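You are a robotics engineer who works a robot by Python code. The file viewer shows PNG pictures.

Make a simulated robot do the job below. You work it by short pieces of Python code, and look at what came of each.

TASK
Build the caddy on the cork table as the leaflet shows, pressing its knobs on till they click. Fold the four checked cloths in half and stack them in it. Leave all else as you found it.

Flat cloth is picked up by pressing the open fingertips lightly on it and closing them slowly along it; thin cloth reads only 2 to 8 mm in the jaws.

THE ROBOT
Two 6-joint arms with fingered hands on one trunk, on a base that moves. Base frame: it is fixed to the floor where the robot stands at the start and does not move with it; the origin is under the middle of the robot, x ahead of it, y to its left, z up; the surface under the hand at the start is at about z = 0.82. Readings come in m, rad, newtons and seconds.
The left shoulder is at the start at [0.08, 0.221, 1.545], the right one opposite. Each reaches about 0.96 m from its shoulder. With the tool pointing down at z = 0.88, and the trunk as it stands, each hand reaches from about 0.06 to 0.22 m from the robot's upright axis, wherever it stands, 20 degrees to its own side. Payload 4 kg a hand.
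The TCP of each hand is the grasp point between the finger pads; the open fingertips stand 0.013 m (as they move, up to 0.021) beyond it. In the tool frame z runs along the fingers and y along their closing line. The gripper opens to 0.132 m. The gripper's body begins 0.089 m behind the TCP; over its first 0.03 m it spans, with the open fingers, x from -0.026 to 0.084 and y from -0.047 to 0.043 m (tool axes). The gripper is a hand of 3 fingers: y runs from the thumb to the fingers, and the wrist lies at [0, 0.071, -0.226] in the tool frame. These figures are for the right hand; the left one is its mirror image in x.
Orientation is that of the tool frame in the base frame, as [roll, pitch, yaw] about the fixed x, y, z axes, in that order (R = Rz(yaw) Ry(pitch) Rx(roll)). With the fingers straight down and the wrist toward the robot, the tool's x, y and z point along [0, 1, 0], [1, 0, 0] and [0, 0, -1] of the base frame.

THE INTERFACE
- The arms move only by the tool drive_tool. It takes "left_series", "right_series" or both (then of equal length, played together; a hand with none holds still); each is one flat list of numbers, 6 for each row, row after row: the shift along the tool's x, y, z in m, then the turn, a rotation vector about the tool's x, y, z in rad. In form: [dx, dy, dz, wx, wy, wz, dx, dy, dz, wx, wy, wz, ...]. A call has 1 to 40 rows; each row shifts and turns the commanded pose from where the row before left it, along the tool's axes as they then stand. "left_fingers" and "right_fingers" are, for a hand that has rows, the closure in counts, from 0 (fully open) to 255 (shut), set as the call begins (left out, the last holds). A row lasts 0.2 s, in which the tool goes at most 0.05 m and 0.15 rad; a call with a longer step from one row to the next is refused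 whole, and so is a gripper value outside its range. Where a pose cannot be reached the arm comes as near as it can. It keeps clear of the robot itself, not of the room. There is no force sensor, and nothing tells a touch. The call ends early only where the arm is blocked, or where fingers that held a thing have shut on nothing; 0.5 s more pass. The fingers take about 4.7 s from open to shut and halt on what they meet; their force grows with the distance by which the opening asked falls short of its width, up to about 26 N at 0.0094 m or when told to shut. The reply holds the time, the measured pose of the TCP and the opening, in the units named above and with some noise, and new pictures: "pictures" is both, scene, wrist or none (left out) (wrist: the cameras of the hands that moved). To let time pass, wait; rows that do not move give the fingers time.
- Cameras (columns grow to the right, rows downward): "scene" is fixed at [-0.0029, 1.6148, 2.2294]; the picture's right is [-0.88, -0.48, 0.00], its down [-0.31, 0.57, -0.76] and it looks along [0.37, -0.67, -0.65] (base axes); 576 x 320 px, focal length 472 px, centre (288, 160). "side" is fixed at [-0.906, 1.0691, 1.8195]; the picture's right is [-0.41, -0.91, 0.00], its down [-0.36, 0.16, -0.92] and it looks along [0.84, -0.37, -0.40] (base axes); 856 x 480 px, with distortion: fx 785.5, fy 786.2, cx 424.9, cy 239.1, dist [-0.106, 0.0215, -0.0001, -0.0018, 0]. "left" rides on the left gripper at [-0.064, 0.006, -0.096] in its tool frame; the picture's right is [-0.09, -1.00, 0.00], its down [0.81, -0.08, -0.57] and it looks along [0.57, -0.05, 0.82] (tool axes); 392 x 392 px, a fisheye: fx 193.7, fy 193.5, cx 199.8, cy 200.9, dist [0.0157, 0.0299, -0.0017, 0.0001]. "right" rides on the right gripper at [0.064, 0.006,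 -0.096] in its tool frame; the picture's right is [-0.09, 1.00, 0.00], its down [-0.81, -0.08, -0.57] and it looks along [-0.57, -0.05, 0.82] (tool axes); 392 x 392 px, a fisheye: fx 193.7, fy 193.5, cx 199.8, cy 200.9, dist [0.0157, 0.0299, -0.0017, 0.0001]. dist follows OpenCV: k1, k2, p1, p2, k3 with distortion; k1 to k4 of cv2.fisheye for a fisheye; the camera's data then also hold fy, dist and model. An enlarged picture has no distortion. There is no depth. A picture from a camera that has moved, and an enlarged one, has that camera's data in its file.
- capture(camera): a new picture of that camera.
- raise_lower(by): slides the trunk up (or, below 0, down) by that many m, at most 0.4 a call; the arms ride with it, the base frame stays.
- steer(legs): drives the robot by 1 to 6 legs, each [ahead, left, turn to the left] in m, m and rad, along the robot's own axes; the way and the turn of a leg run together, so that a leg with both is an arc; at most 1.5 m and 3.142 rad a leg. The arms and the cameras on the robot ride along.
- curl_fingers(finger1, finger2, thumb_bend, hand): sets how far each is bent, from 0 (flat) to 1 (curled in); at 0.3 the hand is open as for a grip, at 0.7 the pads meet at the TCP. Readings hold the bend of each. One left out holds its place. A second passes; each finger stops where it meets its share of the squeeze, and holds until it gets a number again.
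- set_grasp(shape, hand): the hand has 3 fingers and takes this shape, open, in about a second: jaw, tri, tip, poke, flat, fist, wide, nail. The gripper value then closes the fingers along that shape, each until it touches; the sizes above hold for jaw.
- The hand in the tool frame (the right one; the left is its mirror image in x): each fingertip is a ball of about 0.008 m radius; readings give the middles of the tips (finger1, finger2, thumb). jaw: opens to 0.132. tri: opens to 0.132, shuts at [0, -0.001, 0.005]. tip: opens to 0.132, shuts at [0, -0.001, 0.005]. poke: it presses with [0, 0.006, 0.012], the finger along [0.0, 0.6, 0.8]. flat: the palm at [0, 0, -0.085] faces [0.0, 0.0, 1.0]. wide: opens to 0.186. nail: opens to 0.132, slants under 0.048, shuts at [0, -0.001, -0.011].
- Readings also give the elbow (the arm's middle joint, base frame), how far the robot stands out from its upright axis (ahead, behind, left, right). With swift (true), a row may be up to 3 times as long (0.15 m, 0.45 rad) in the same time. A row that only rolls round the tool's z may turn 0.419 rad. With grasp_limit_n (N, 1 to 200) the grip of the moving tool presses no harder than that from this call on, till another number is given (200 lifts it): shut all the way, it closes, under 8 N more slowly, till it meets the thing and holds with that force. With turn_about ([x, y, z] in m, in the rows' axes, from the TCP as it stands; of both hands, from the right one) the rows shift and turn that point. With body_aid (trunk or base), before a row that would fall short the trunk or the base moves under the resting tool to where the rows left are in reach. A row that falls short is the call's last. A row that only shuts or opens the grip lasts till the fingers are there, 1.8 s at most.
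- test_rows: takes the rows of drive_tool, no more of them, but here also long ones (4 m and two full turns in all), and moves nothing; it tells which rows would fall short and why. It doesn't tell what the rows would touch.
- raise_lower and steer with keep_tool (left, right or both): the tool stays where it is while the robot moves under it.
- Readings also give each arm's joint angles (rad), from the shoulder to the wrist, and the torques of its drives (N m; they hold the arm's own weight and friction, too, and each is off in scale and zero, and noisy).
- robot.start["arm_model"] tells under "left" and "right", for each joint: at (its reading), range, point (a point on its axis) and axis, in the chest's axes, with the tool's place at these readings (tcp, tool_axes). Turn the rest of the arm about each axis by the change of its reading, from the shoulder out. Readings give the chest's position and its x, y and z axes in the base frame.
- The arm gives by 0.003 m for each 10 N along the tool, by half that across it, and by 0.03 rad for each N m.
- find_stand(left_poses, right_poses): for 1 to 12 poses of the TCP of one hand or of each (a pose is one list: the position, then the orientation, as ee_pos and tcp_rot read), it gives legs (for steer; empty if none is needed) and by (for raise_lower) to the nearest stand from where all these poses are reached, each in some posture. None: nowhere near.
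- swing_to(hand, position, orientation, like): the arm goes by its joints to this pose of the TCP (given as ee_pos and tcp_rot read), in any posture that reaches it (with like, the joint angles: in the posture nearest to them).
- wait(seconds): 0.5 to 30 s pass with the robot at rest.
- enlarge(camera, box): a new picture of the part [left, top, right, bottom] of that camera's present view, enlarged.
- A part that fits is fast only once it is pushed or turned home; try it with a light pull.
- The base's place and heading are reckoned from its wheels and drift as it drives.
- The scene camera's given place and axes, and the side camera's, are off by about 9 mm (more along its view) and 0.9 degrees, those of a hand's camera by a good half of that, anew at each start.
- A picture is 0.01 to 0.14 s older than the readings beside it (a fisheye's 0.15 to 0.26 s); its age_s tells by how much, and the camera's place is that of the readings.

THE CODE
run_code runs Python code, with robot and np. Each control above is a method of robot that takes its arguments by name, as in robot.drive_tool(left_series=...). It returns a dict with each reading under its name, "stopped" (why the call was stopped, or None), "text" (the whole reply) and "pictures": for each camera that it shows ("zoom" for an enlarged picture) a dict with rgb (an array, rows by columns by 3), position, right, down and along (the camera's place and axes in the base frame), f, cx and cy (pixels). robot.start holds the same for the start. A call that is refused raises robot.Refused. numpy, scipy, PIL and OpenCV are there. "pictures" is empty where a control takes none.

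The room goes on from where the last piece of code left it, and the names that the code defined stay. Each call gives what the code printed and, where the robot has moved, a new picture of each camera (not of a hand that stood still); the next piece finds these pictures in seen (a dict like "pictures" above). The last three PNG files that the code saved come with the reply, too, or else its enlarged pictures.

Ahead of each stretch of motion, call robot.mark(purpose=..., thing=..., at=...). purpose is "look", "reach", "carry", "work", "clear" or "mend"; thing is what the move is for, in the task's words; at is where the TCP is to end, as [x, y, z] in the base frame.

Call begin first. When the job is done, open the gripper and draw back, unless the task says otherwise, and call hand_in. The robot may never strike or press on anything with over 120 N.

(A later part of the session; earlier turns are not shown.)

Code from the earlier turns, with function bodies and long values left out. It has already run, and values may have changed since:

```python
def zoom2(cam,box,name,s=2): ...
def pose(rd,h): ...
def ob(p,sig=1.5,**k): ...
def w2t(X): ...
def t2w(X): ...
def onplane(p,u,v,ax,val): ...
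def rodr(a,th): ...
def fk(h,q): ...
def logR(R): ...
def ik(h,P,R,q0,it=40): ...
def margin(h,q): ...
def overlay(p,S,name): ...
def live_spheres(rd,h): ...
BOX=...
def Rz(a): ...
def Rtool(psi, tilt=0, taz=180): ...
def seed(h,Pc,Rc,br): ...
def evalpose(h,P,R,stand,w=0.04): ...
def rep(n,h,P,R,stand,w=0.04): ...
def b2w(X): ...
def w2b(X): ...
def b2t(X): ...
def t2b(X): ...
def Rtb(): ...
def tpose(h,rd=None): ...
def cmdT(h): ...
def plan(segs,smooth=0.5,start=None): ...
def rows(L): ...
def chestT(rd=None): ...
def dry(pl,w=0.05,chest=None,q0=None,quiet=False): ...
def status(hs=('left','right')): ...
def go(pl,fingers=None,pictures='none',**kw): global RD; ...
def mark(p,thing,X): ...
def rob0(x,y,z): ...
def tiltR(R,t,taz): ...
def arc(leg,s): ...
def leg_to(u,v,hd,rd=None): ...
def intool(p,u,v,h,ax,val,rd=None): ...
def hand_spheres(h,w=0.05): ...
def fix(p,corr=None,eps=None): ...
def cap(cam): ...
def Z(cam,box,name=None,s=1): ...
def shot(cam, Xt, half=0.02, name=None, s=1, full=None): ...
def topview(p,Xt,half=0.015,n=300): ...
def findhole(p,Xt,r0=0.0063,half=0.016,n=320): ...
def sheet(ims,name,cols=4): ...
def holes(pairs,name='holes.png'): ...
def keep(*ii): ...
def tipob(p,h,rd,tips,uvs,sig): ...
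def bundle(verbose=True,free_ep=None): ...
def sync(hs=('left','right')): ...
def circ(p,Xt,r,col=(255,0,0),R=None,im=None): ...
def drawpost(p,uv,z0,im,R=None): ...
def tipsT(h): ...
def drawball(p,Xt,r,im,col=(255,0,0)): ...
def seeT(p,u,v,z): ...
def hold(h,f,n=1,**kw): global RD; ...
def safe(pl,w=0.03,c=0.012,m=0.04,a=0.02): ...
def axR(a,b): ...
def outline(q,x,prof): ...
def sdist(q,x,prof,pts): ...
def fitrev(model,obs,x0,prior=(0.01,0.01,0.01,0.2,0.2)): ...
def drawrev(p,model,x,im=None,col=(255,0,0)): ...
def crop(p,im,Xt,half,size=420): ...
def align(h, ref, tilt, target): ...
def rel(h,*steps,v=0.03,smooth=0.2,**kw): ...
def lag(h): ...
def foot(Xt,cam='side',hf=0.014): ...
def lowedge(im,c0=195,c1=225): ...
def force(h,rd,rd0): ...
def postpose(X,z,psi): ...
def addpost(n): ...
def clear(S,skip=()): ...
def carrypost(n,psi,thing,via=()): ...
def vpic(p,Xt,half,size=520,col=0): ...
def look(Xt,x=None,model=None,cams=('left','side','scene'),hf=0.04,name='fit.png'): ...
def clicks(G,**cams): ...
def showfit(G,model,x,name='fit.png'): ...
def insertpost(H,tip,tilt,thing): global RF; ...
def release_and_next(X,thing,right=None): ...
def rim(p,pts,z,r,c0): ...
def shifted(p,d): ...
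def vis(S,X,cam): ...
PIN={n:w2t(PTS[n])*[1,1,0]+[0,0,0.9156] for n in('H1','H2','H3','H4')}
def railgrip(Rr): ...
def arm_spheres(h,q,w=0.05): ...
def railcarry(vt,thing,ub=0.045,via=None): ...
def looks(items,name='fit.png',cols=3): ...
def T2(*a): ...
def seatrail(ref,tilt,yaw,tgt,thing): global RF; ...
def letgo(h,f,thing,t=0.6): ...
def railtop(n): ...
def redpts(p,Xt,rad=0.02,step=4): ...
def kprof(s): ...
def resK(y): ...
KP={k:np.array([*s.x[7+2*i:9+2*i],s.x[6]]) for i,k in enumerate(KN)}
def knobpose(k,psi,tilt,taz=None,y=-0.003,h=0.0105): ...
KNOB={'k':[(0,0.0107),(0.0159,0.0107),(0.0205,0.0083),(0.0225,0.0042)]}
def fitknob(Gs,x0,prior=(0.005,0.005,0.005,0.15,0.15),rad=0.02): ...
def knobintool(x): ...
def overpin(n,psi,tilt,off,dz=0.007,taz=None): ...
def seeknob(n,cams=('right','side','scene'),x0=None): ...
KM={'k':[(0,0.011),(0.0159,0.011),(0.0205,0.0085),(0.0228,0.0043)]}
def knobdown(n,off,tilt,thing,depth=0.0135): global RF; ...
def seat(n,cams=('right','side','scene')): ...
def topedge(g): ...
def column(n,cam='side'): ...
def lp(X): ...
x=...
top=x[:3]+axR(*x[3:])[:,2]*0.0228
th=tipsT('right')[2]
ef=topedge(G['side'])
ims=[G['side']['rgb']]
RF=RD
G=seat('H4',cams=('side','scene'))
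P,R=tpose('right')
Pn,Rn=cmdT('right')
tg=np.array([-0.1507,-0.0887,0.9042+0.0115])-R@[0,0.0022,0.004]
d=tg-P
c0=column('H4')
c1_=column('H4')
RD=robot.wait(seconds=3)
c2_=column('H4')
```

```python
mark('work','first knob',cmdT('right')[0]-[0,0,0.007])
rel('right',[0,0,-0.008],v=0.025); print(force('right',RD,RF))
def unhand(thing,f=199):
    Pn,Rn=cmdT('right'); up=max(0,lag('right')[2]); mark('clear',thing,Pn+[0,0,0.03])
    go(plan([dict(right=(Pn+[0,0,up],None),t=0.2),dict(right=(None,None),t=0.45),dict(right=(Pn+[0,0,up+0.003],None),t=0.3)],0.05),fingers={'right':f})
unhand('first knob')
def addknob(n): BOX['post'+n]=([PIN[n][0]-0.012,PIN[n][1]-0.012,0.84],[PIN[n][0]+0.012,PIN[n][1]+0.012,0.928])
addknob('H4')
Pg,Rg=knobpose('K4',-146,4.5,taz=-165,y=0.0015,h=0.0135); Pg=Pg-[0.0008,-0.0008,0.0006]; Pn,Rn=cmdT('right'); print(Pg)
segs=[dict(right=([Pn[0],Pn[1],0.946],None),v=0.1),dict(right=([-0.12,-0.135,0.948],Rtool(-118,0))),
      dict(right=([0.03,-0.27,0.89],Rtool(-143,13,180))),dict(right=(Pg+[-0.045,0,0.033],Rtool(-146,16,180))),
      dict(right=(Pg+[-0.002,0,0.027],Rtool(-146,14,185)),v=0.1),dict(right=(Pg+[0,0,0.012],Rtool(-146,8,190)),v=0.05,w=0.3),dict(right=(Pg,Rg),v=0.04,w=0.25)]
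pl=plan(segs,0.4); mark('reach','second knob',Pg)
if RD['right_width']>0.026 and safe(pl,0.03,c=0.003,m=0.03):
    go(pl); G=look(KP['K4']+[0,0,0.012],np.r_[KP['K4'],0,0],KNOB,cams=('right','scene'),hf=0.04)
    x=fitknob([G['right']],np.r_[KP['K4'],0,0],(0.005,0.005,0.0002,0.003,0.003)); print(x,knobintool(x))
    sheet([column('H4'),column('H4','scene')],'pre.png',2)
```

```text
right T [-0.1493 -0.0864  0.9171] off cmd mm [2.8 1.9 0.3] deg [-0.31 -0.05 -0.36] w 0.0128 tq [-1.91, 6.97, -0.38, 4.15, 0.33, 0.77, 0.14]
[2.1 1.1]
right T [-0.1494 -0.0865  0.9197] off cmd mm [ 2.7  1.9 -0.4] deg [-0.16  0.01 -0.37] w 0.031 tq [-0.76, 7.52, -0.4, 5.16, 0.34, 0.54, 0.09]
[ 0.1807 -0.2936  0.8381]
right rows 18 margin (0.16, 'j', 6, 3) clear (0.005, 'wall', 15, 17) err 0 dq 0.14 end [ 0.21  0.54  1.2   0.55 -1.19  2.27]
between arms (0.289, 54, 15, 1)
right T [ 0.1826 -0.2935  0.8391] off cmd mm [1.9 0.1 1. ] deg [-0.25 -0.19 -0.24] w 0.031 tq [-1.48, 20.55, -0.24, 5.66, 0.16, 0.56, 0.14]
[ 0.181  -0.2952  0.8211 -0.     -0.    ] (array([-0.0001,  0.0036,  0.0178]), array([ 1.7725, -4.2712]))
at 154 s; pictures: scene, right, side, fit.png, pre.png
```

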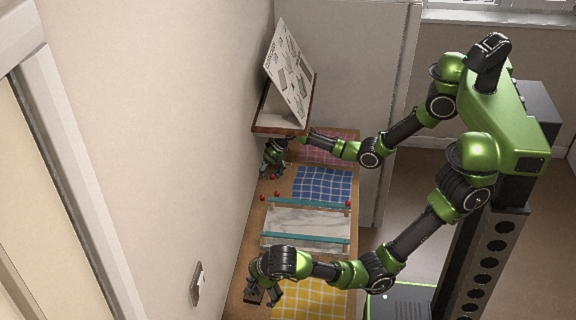

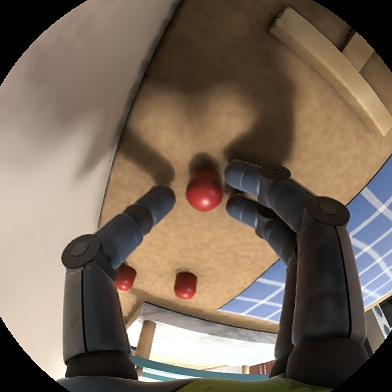

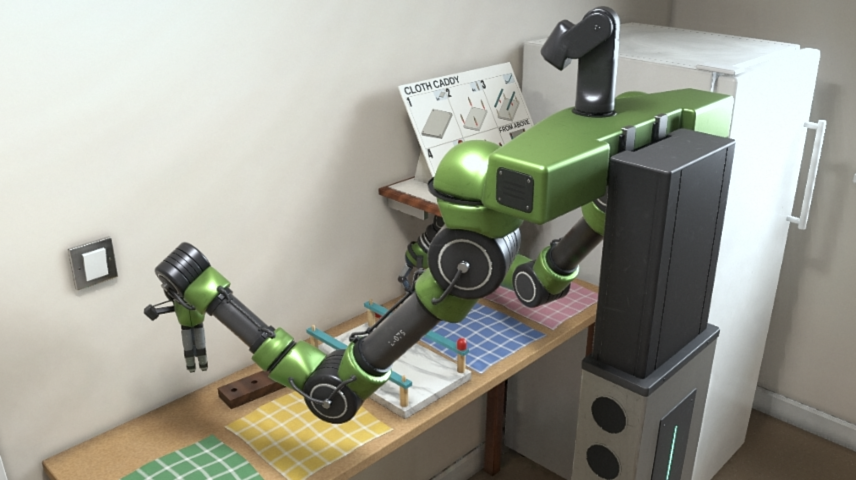

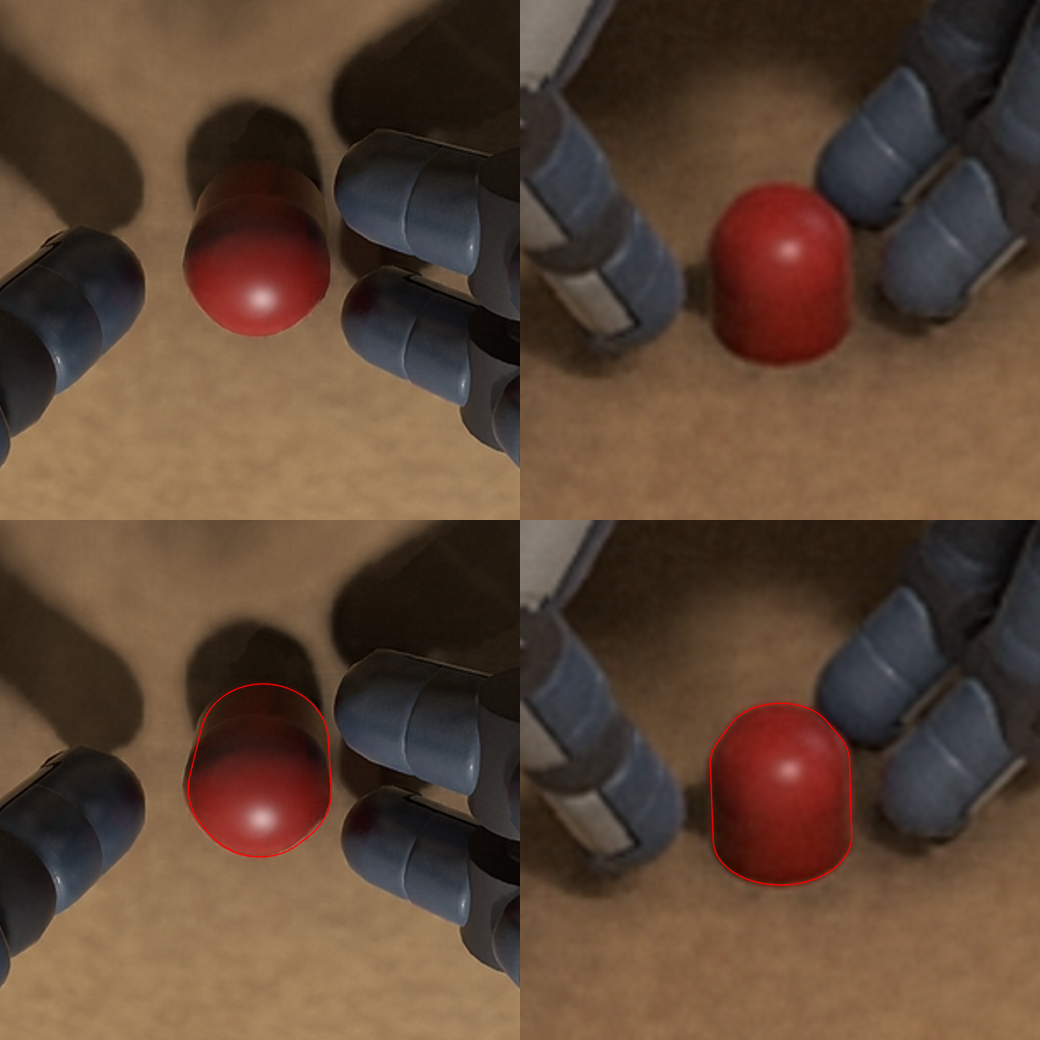

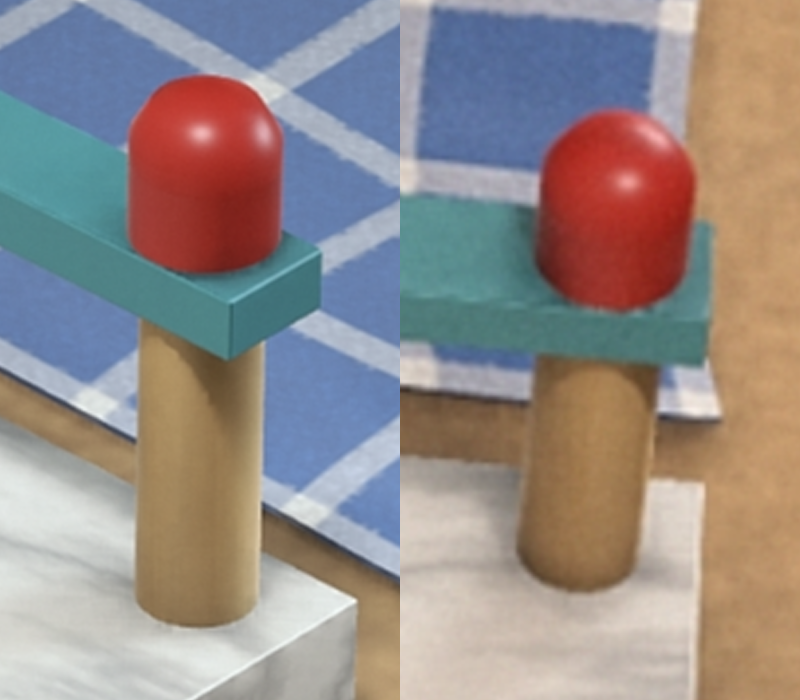

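```python
hold('right',255)
G=look(KP['K4']+[0,0,0.012],cams=('right','scene'),hf=0.035,name='pre.png')
x=fitknob(G.values(),np.r_[KP['K4'],0,0]); off,tl=knobintool(x); print(x[:3],np.degrees(x[3:]),off,tl); sheet([drawrev(g,KNOB,x,col=(0,255,0)) for g in G.values()],'pre.png',2)
G3=looks([(c,PIN[n]+[0,0,-0.012],0.03) for n in('H2','H3') for c in('side','scene')],cols=2)
```

```text
right T [ 0.1826 -0.2935  0.8391] off cmd mm [1.9 0.1 1. ] deg [-0.25 -0.19 -0.36] w 0.0168 tq [-1.09, 20.01, -0.38, 5.86, 0.23, 0.63, 0.1]
[[0.012, 0.0149, 0.0054], [-0.0118, 0.0149, 0.0036], [0.0002, -0.0129, 0.0021]] [0.66, 0.66, 0.65] 155.4
[ 0.1817 -0.2946  0.8226] [  2.6444 -13.4537] [-0.0001  0.0026  0.0164] [-3.4647  8.3865]
at 155 s; pictures: scene, right, side, pre.png, fit.png
```

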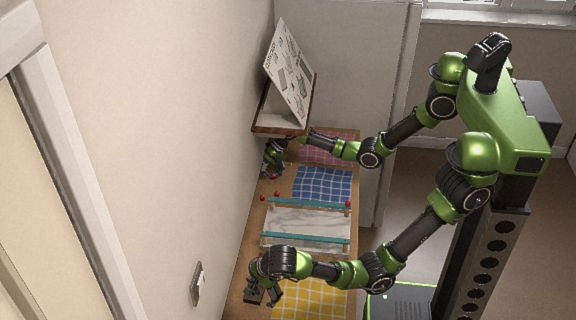

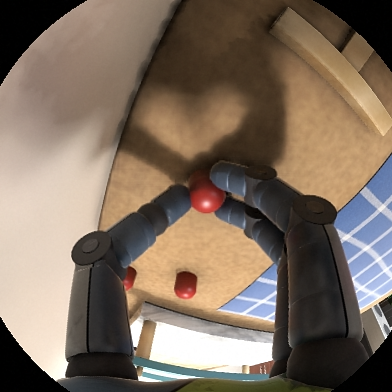

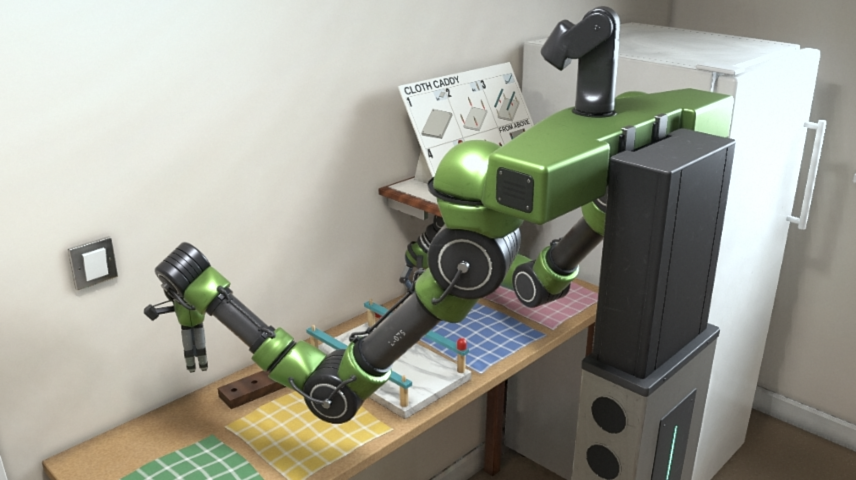

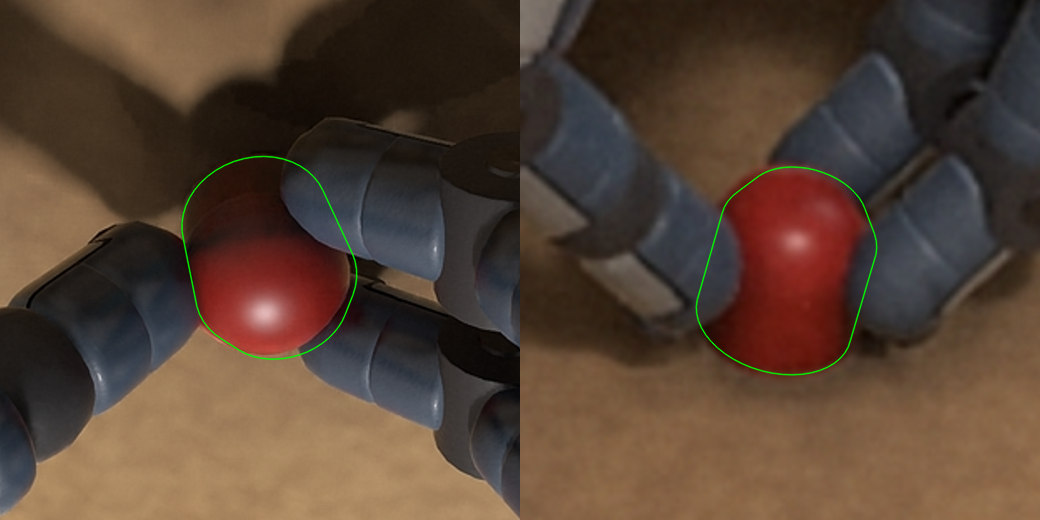

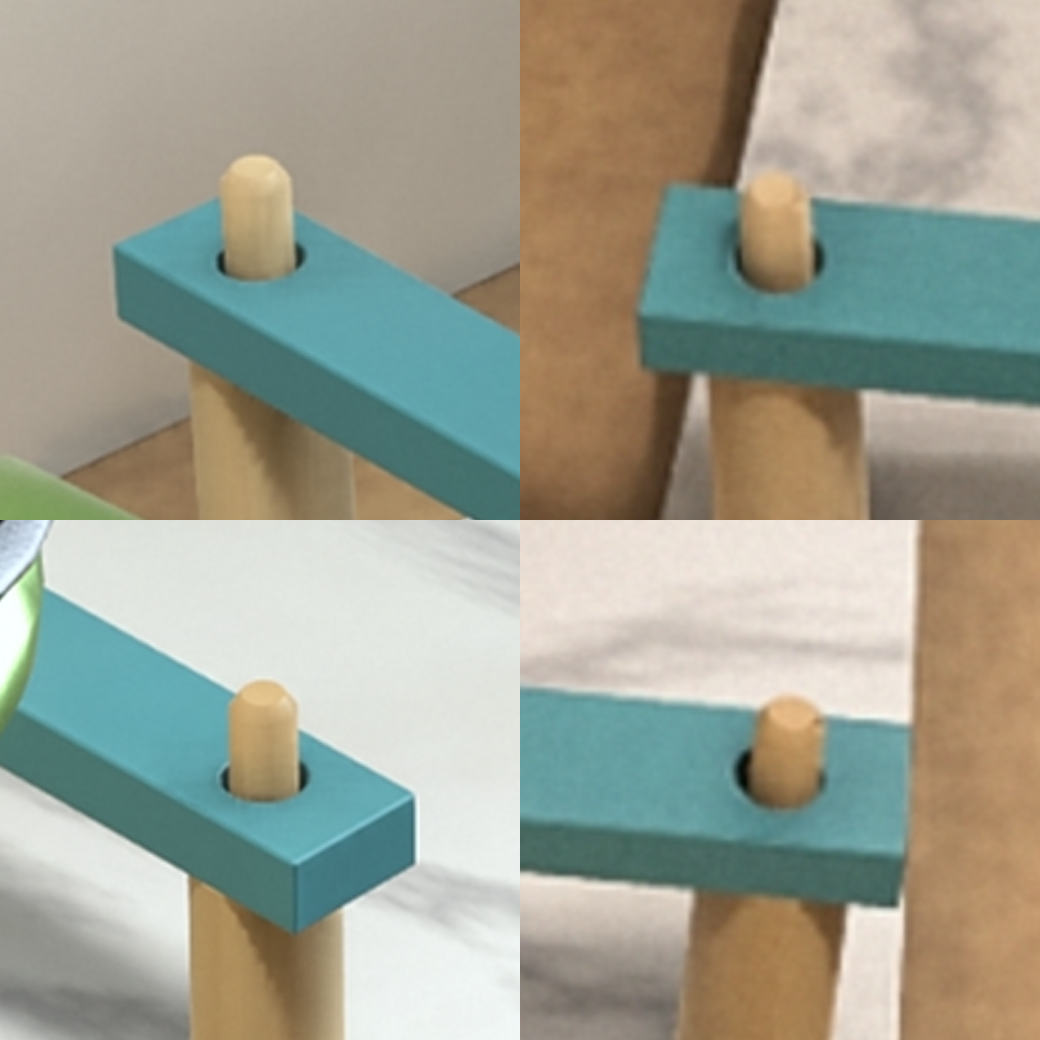

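```python
G=G3; a=T2((0,256,167),(1,774,188))[0]; b=T2((2,264,692),(3,790,712))[0]; print(a,b)
PIN['H2']=np.r_[a[:2],0.916]; PIN['H3']=np.r_[b[:2],0.916]
Pn,Rn=cmdT('right'); Ph,Rh=overpin('H3',-95,-5,[0,0.0026,0.0163]); Ph=Ph-[0.0025,0.001,-0.0005]
segs=[dict(right=(Pn+[-0.002,0,0.005],None),v=0.03),dict(right=([0.04,Pn[1]+0.012,0.853],None),v=0.14),dict(right=([-0.05,-0.21,0.95],Rtool(-130,2,-130))),
      dict(right=([-0.09,-0.06,0.957],Rtool(-112,-1))),dict(right=(Ph+[0.008,-0.018,0.012],Rh)),dict(right=(Ph,Rh),v=0.05)]
pl=plan(segs,0.5); mark('carry','second knob',Ph)
def hoverlook(n,z=0.0163):
    P,R=tpose('right'); return look(P+R@[0,0.0028,z]+[0,0,0.003],cams=('right','side','scene'),hf=0.03)
if safe(pl,0.016,c=0.004,m=0.03):
    go(pl); print(RD['right_fingertips']); G=hoverlook('H3')
```

```text
[0.1507 0.0891 0.9154] [-0.1497  0.0898  0.9152]
right rows 21 margin (0.17, 'j', 6, 13) clear (0.007, 'wall', 15, 0) err 0 dq 0.13 end [-0.73  0.19  2.08  0.41 -1.78  2.58]
between arms (0.103, 54, 19, 21)
right T [-0.1488  0.095   0.9386] off cmd mm [ 3.   2.2 -0.9] deg [-0.2  -0.1  -0.53] w 0.016 tq [-0.74, 13.52, -0.23, 5.04, 0.17, 0.52, 0.12]
[[0.0113, 0.0145, 0.0048], [-0.0125, 0.0144, 0.0035], [-0.0001, -0.0138, 0.0026]]
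at 160 s; pictures: scene, right, side, fit.png
```

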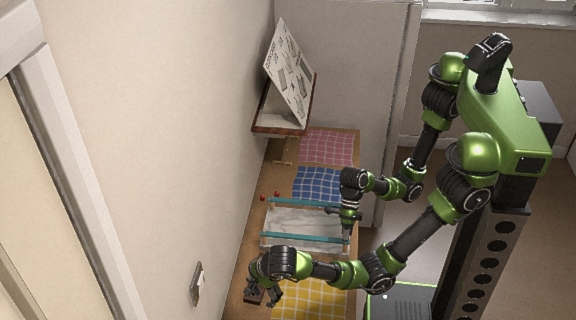

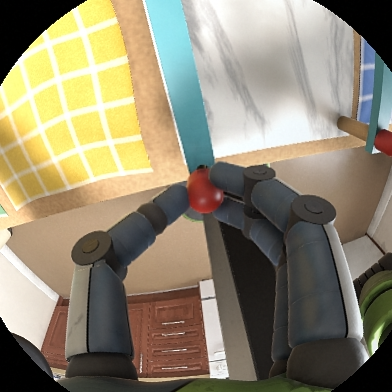

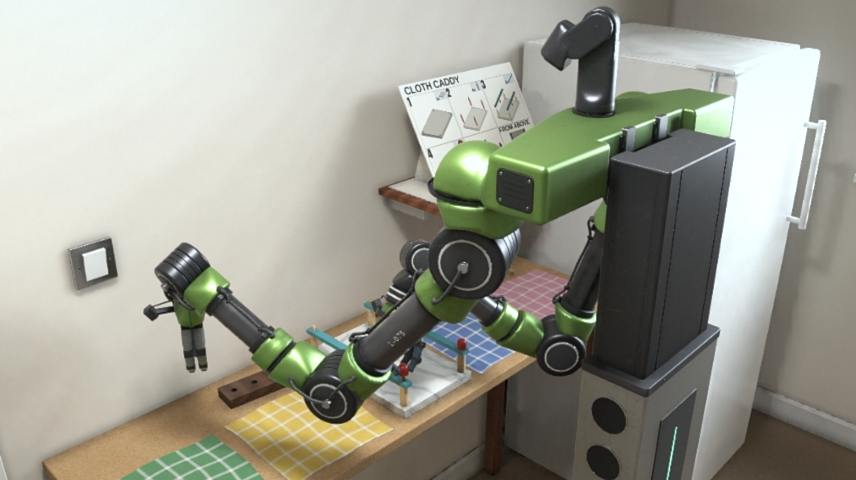

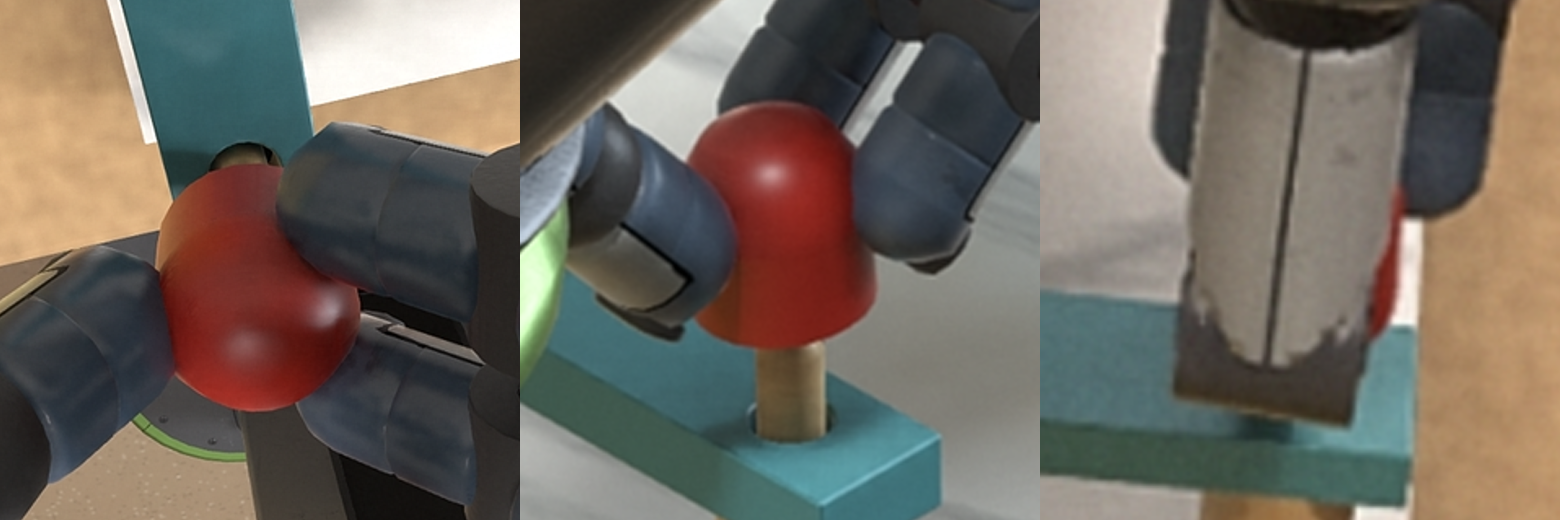

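```python
ob3=clicks(G,right=dict(k=[(250,411),(158,240),(175,372),(359,305),(245,164),(190,184),(210,400),(335,372),(163,300)]),
 side=dict(k=[(775,101),(720,116),(688,158),(830,117),(853,150),(785,348),(699,320),(876,285),(740,344),(850,328),(871,255)]),
 scene=dict(k=[(1405,200),(1397,270),(1390,315),(1373,338)]))
hs_=seeT(G['side'],790-520,421,0.9036); hr_=rim(G['right'],[(209,168),(220,150),(247,142),(272,150),(283,165)],0.9036,0.005,PIN['H3']); print(hs_,hr_)
dh=hr_-hs_[:2]; ob3[0]=(shifted(ob3[0][0],dh),ob3[0][1]); x0=np.r_[PIN['H3']+[0,0,0.007],0,0]
for obs in(ob3[:1],ob3[1:],ob3):
    x=fitrev(KM,obs,x0); print(np.round((x[:3]-PIN['H3'])*1000,1),np.round(np.degrees(x[3:]),1),knobintool(x))
sheet([drawrev(o[0],KM,x) for o in ob3],'fit.png',3)
```

```text
[-0.1498  0.09    0.9036] [-0.1493  0.09  ]
rms mm 0.21
[-1.1  1.8  3.6] [-3.3 -4.6] (array([-0.0017,  0.0019,  0.0193]), array([-4.7966,  2.3752]))
rms mm 0.2
[0.3 1.1 5.5] [-4.  -0.1] (array([-0.0002,  0.0026,  0.0174]), array([-0.3275,  1.2009]))
rms mm 0.31
[0.2 1.3 6. ] [-5.6 -1.5] (array([-0.0003,  0.0025,  0.0168]), array([-1.9034, -0.2552]))
at 160 s; pictures: fit.png
```

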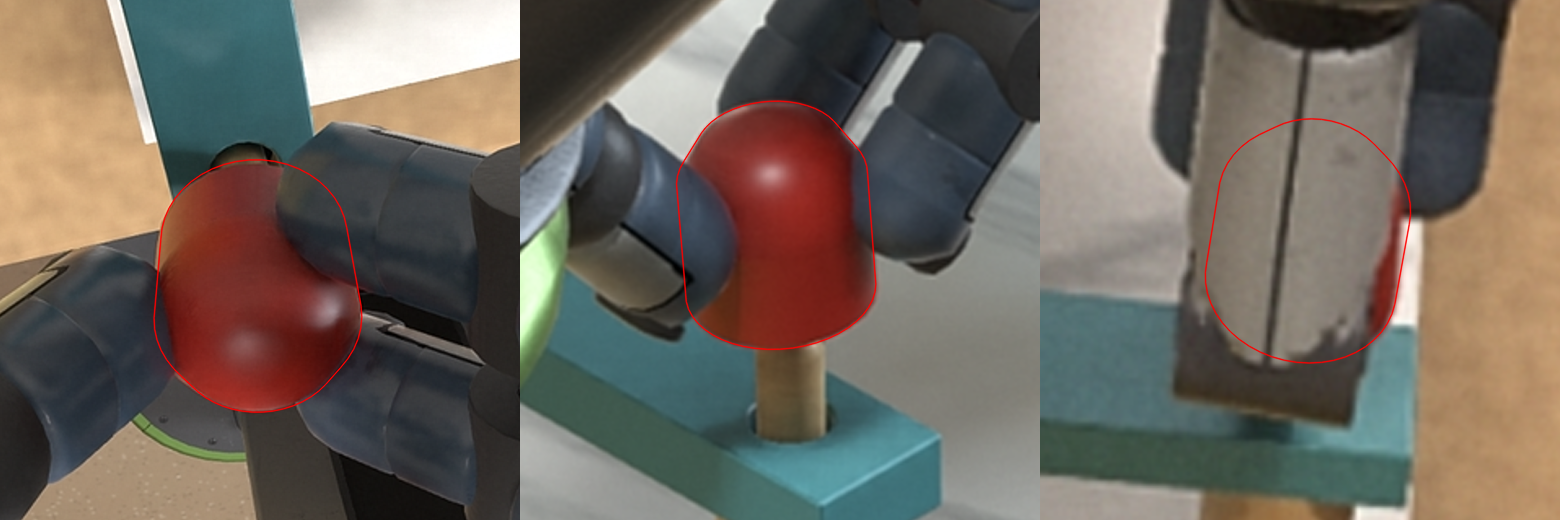

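```python
knobdown('H3',[0.1,1.2,5.8],[-4.7,-1.3],'second knob',depth=0.0225); G=seat('H3')
```

```text
right rows 11 margin (0.22, 'j', 6, 0) clear (0.072, 'postH3', 18, 11) err 0 dq 0.03 end [-0.67  0.12  2.06  0.5  -1.67  2.52]
between arms (0.104, 54, 19, 0)
right T [-0.1481  0.0936  0.9196] off cmd mm [3.5 3.5 8.3] deg [ 0.07 -0.51 -0.2 ] w 0.0168 tq [-1.54, 3.52, -0.31, -2.32, -0.71, -0.26, 0.03]
[[0.0125, 0.0135, 0.0042], [-0.0125, 0.0144, 0.0035], [-0.0001, -0.0141, 0.0019]] [23.2 21.5]
at 163 s; pictures: scene, right, side, fit.png
```

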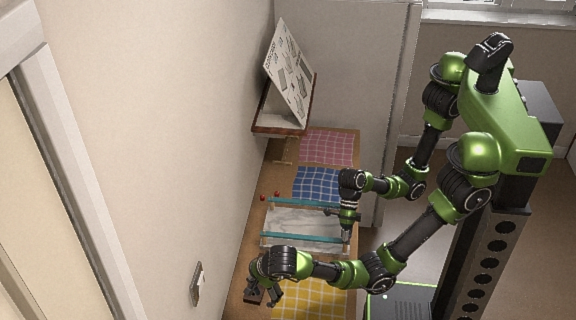

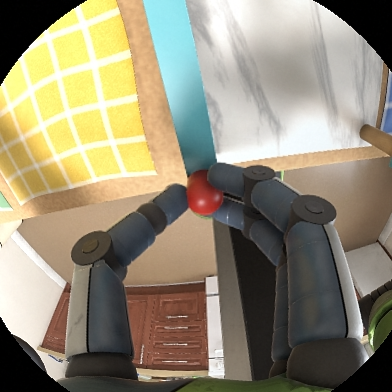

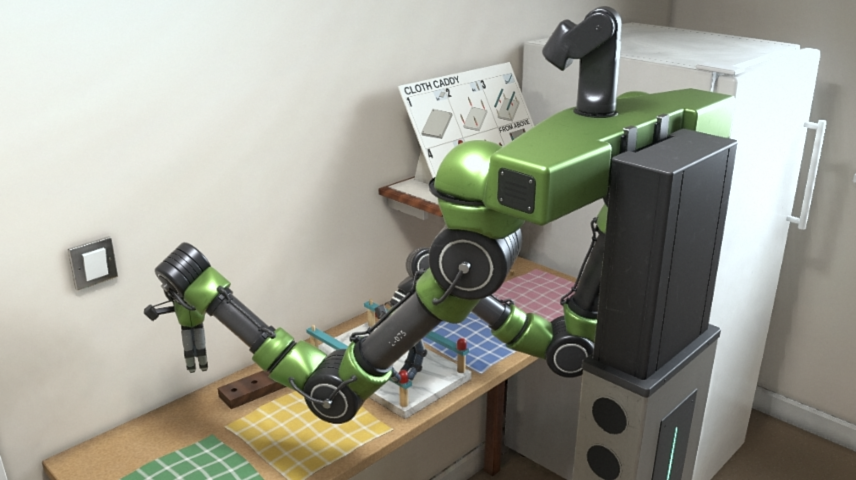

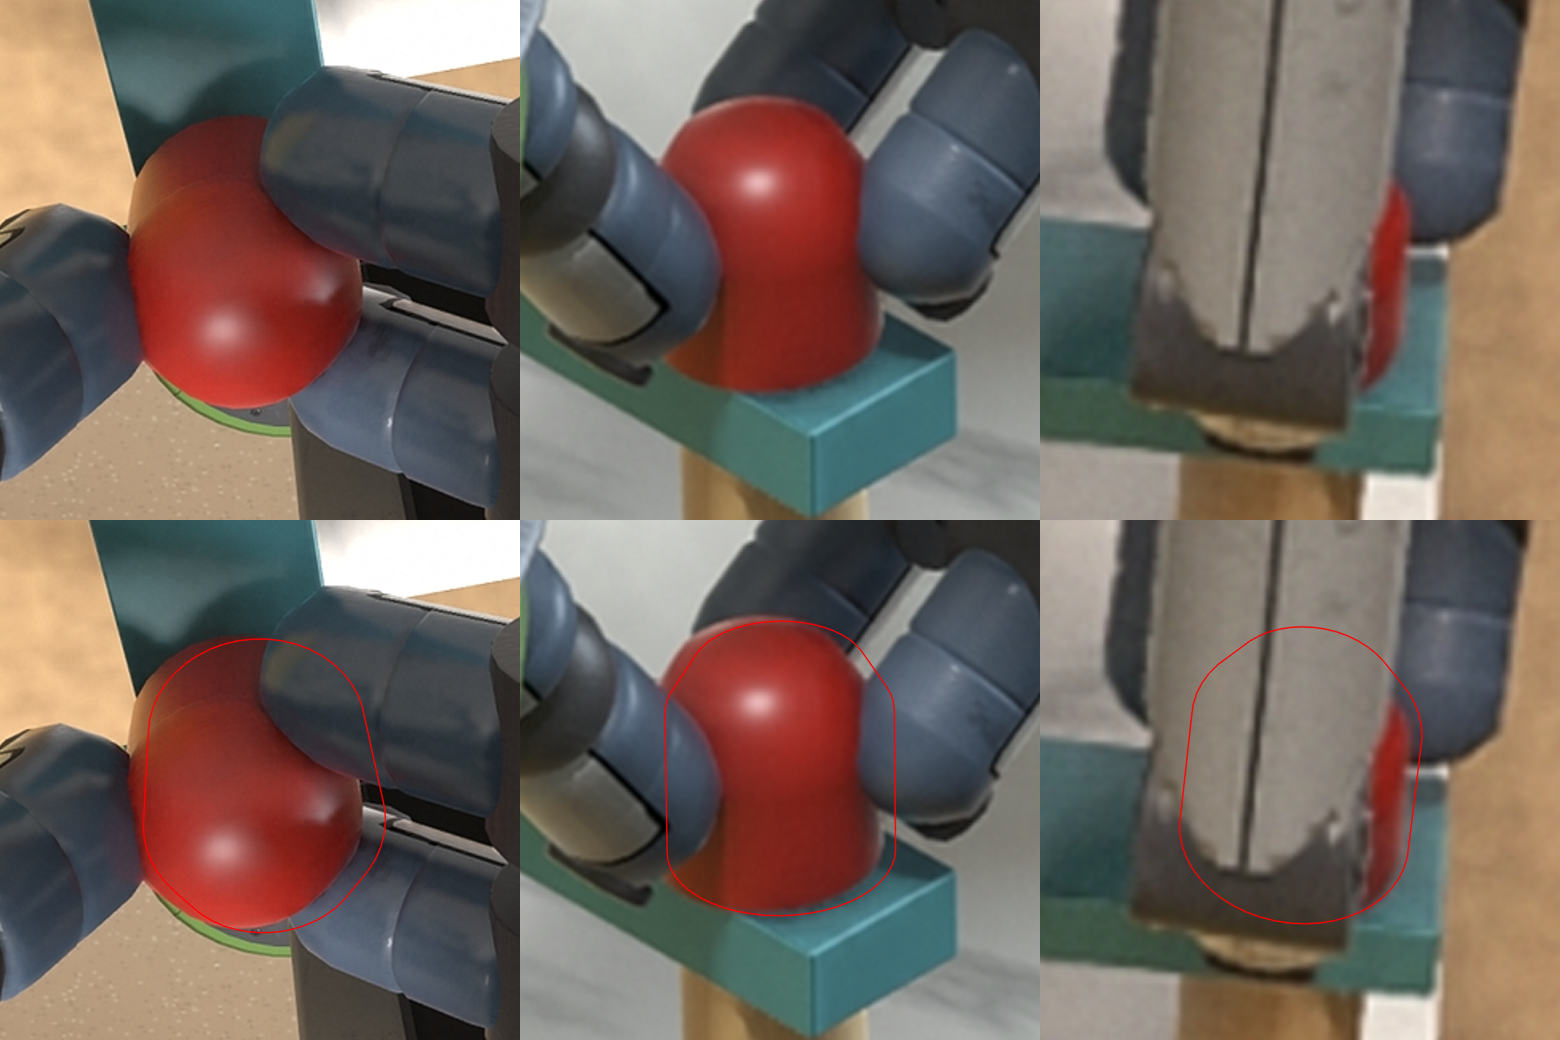

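```python
def pulltest(n,thing,cam='side'):
    global RD
    c0=column(n,cam); up=lag('right')[2]+0.0008+0.005
    mark('work',thing+' (light pull)',cmdT('right')[0]+[0,0,up])
    rel('right',[0,0,up],v=0.035); c1=column(n,cam); RD=robot.wait(seconds=2.5); c2=column(n,cam)
    sheet([c0,c1,c2],'fit.png',3)
pulltest('H3','second knob')
```

```text
right T [-0.148   0.092   0.9239] off cmd mm [ 3.6  1.9 -1.5] deg [-0.31 -0.19 -0.25] w 0.0178 tq [-0.84, 12.85, -0.3, 5.41, 0.27, 0.55, 0.19]
at 167 s; pictures: scene, right, side, fit.png
```

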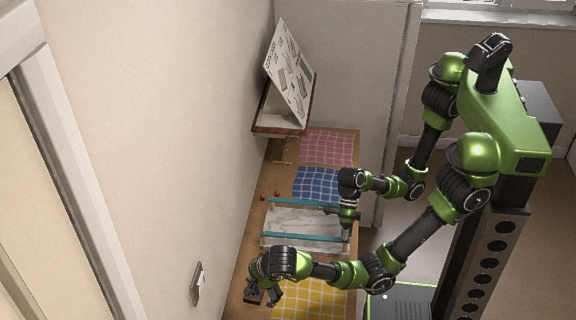

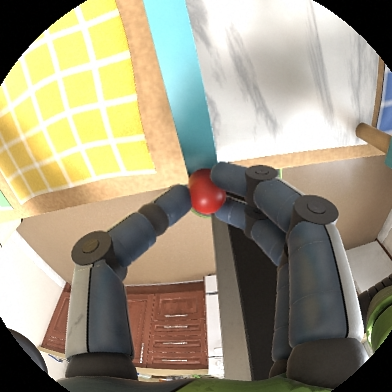

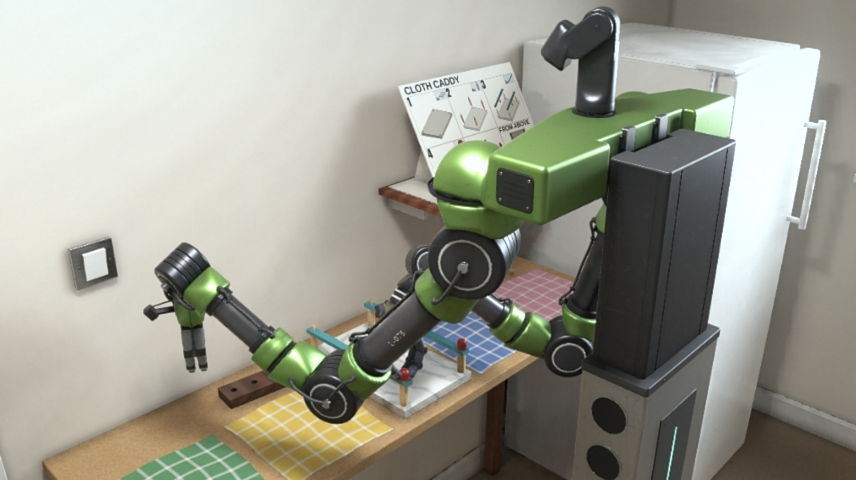

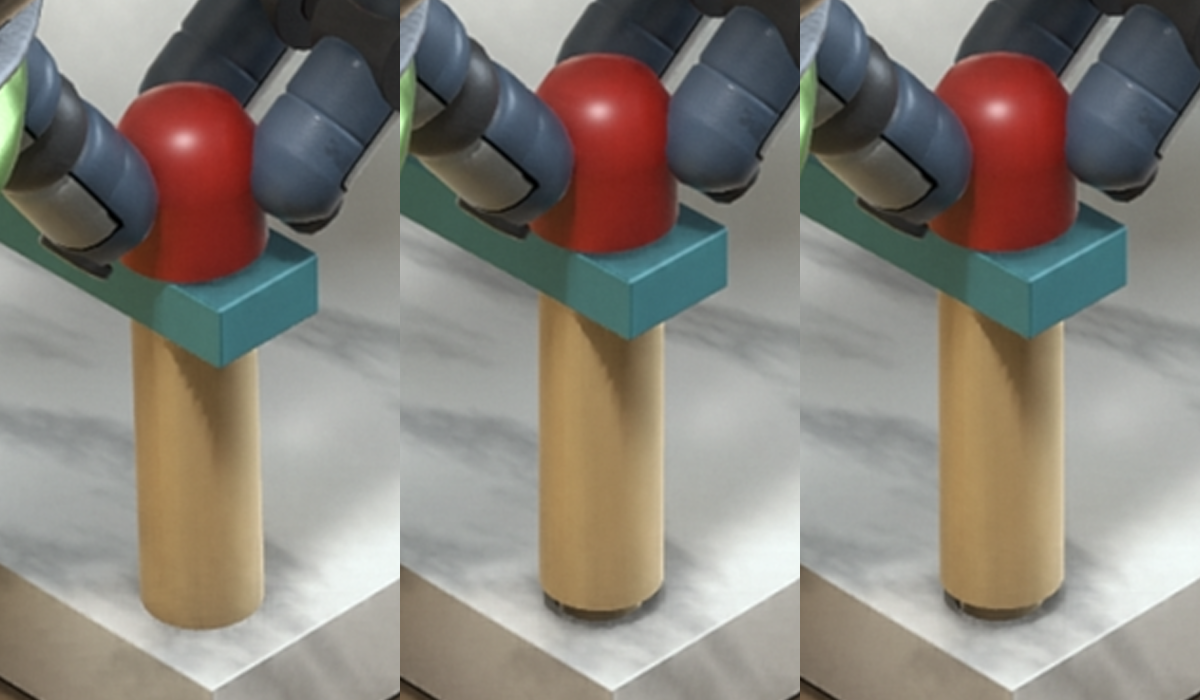

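```python
mark('work','second knob',cmdT('right')[0]-[0,0,0.005])
rel('right',[0,0,-0.0075],v=0.025); unhand('second knob'); addknob('H3')
Pg,Rg=knobpose('K2',-150,3,taz=-160,y=0.002,h=0.0132); Pg=Pg-[0.002,0,0.0007]; Pn,Rn=cmdT('right'); print(Pg)
segs=[dict(right=([Pn[0],Pn[1],0.948],None),v=0.1),dict(right=([-0.12,0.05,0.952],Rtool(-104,0))),dict(right=([-0.02,-0.10,0.948],Rtool(-135,8,180))),
      dict(right=([0.035,-0.175,0.915],Rtool(-148,16,180))),dict(right=(Pg+[-0.04,0,0.036],Rtool(-150,16,180))),
      dict(right=(Pg+[-0.002,0,0.027],Rtool(-150,13,185)),v=0.1),dict(right=(Pg+[0,0,0.012],Rtool(-150,7,190)),v=0.05,w=0.3),dict(right=(Pg,Rg),v=0.04,w=0.25)]
pl=plan(segs,0.4); mark('reach','third knob',Pg)
def fingerclear(pl,h='right',w=0.03,skip=0):
    hs=hand_spheres(h,w)[:18]; best=(9,)
    for i,(P,R) in enumerate(pl[h]):
        if i<skip: continue
        S=P+hs[:,:3]@R.T
        for n,(lo,hi) in BOX.items():
            if n[:4] in('post','rail'): best=min(best,(round(float((np.linalg.norm(np.maximum(0,np.maximum(np.array(lo)-S,S-np.array(hi))),axis=1)-hs[:,3]).min()),3),n,i))
    print('fingers to caddy',best); return best[0]
if RD['right_width']>0.026 and safe(pl,0.03,c=0.005,m=0.03) and fingerclear(pl,skip=3)>0.003:
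    go(pl); G=look(KP['K2']+[0,0,0.012],np.r_[KP['K2'],0,0],KNOB,cams=('right','scene'),hf=0.04)
    x=fitknob([G['right']],np.r_[KP['K2'],0,0],(0.005,0.005,0.0002,0.003,0.003)); print(x,knobintool(x))
    sheet([column('H3'),column('H3','scene')],'pre.png',2)
```

```text
right T [-0.1482  0.0924  0.9202] off cmd mm [3.3 2.3 2.3] deg [-0.09 -0.32 -0.25] w 0.018 tq [-1.45, 9.08, -0.31, 2.26, -0.17, 0.29, 0.09]
right T [-0.1479  0.0918  0.922 ] off cmd mm [ 3.6  1.7 -1.2] deg [-0.3  -0.07 -0.25] w 0.0278 tq [-1.26, 12.7, -0.36, 5.11, 0.18, 0.6, 0.12]
[ 0.1441 -0.1894  0.8377]
right rows 18 margin (0.26, 'j', 6, 3) clear (0.011, 'br1', 26, 18) err 0 dq 0.13 end [ 0.02  0.41  1.42  0.38 -1.18  2.57]
between arms (0.116, 54, 19, 0)
fingers to caddy (0.012, 'postH3', 3)
right T [ 0.1461 -0.189   0.8384] off cmd mm [1.9 0.3 0.7] deg [-0.16 -0.29 -0.18] w 0.0268 tq [-1.27, 18.34, -0.26, 5.75, 0.22, 0.8, 0.06]
[ 0.1454 -0.1908  0.821   0.0002  0.0001] (array([0.001 , 0.0024, 0.0173]), array([ 0.8145, -3.1289]))
at 173 s; pictures: scene, right, side, fit.png, pre.png
```

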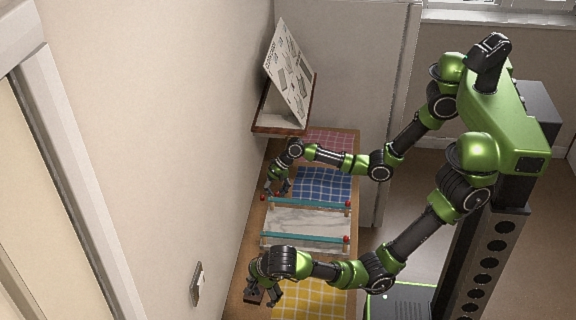

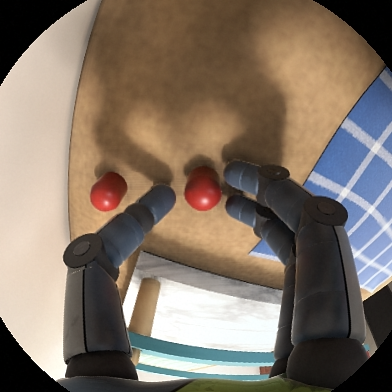

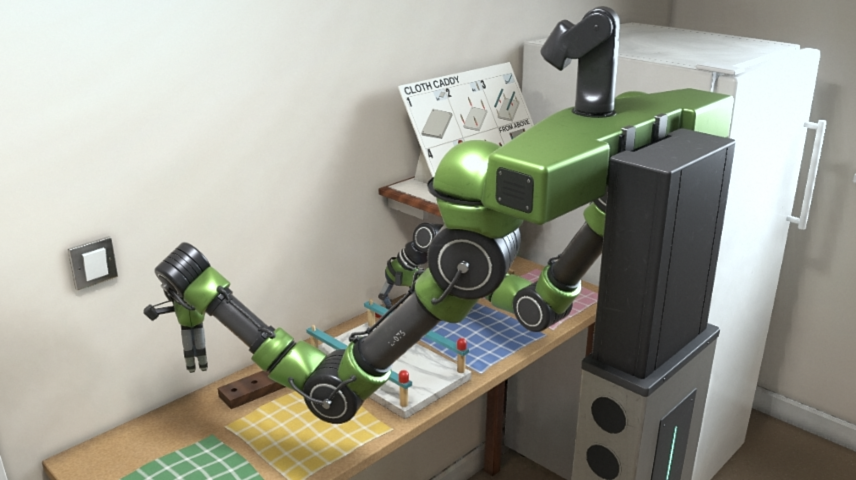

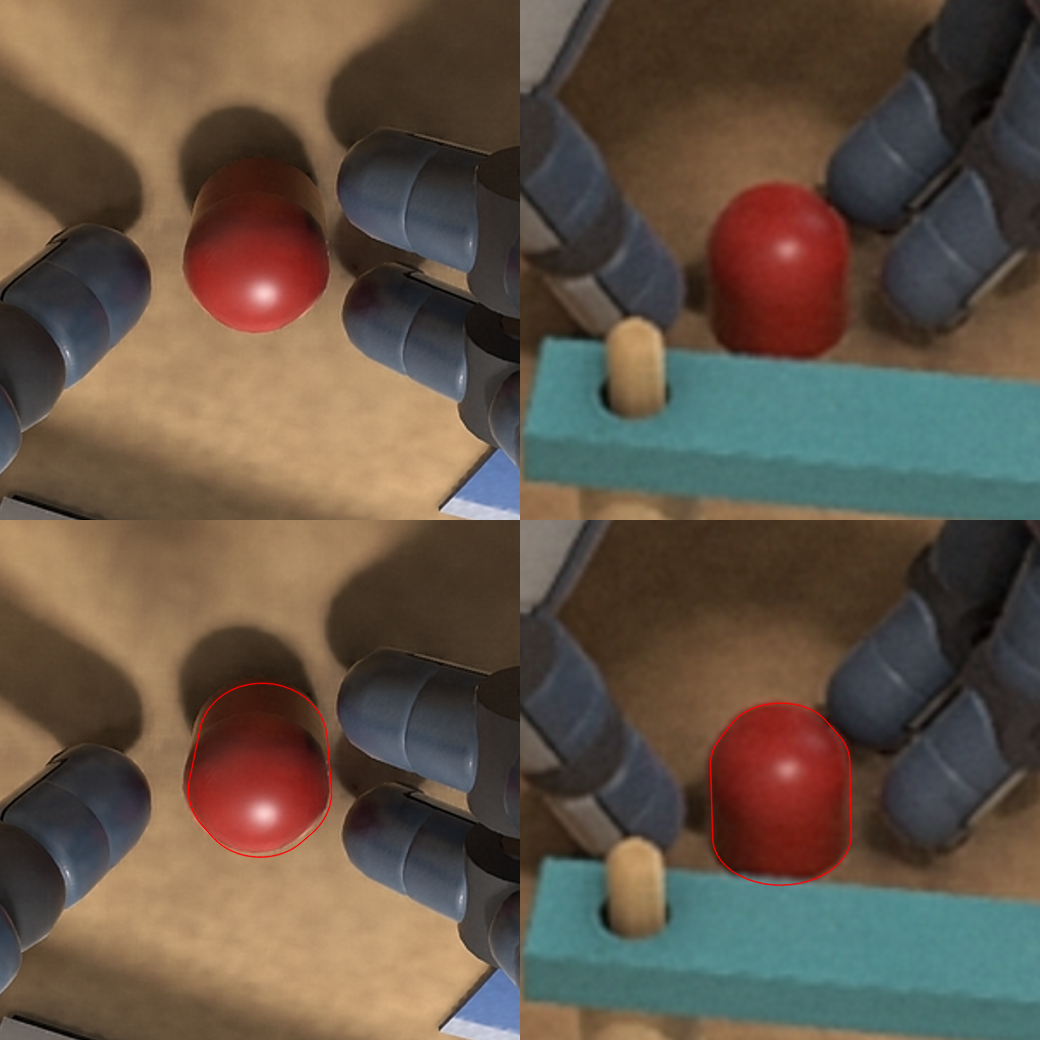

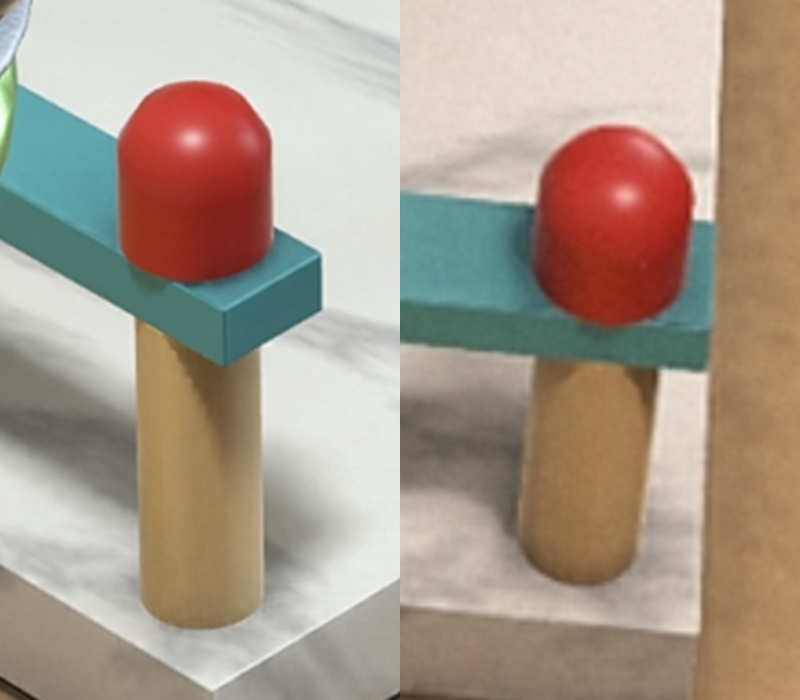

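```python
G3=looks([(c,PIN[n]+[0,0,-0.012],0.03) for n in('H2','H1') for c in('side','scene')],'pins.png',cols=2)
hold('right',255)
Pn,Rn=cmdT('right'); Ph,Rh=overpin('H2',-130,0,[0,0.0026,0.0163]); Ph=Ph-[0.003,0.0015,-0.0015]
segs=[dict(right=(Pn+[-0.002,0,0.005],None),v=0.03),dict(right=([0.05,Pn[1]+0.005,0.853],Rtool(-150,6,-160)),v=0.14),dict(right=([0.03,-0.15,0.945],Rtool(-148,5,-160))),
      dict(right=([0.05,-0.05,0.952],Rtool(-140,2,-140))),dict(right=(Ph+[-0.012,-0.016,0.012],Rh)),dict(right=(Ph,Rh),v=0.05)]
pl=plan(segs,0.5); mark('carry','third knob',Ph)
if 0.012<RD['right_width']<0.02 and safe(pl,0.016,c=0.006,m=0.03) and fingerclear(pl,w=0.016)>0.008:
    go(pl); print(RD['right_fingertips']); G=hoverlook('H2')
```

```text
right T [ 0.1462 -0.189   0.8383] off cmd mm [2.1 0.4 0.6] deg [-0.13 -0.34 -0.18] w 0.0136 tq [-1.1, 17.64, -0.3, 6.15, 0.15, 0.74, 0.1]
[[0.0123, 0.0156, 0.0046], [-0.0122, 0.0148, 0.004], [0.0007, -0.0129, 0.0033]] [0.66, 0.66, 0.66] 174.3
right rows 18 margin (0.21, 'j', 7, 10) clear (0.009, 'shelf', 25, 8) err 0 dq 0.15 end [-0.43  0.72  1.2   0.29 -1.29  2.71]
between arms (0.243, 15, 19, 18)
fingers to caddy (0.011, 'postH2', 18)
right T [0.1524 0.0905 0.9407] off cmd mm [ 3.1  0.9 -0.1] deg [-0.24 -0.32 -0.25] w 0.0132 tq [-1.07, 22.4, -0.17, 6.01, 0.07, 0.72, 0.1]
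[[0.0121, 0.0144, 0.0055], [-0.0122, 0.0146, 0.0054], [0.0001, -0.0141, 0.0032]]
at 179 s; pictures: scene, right, side, pins.png, fit.png
```

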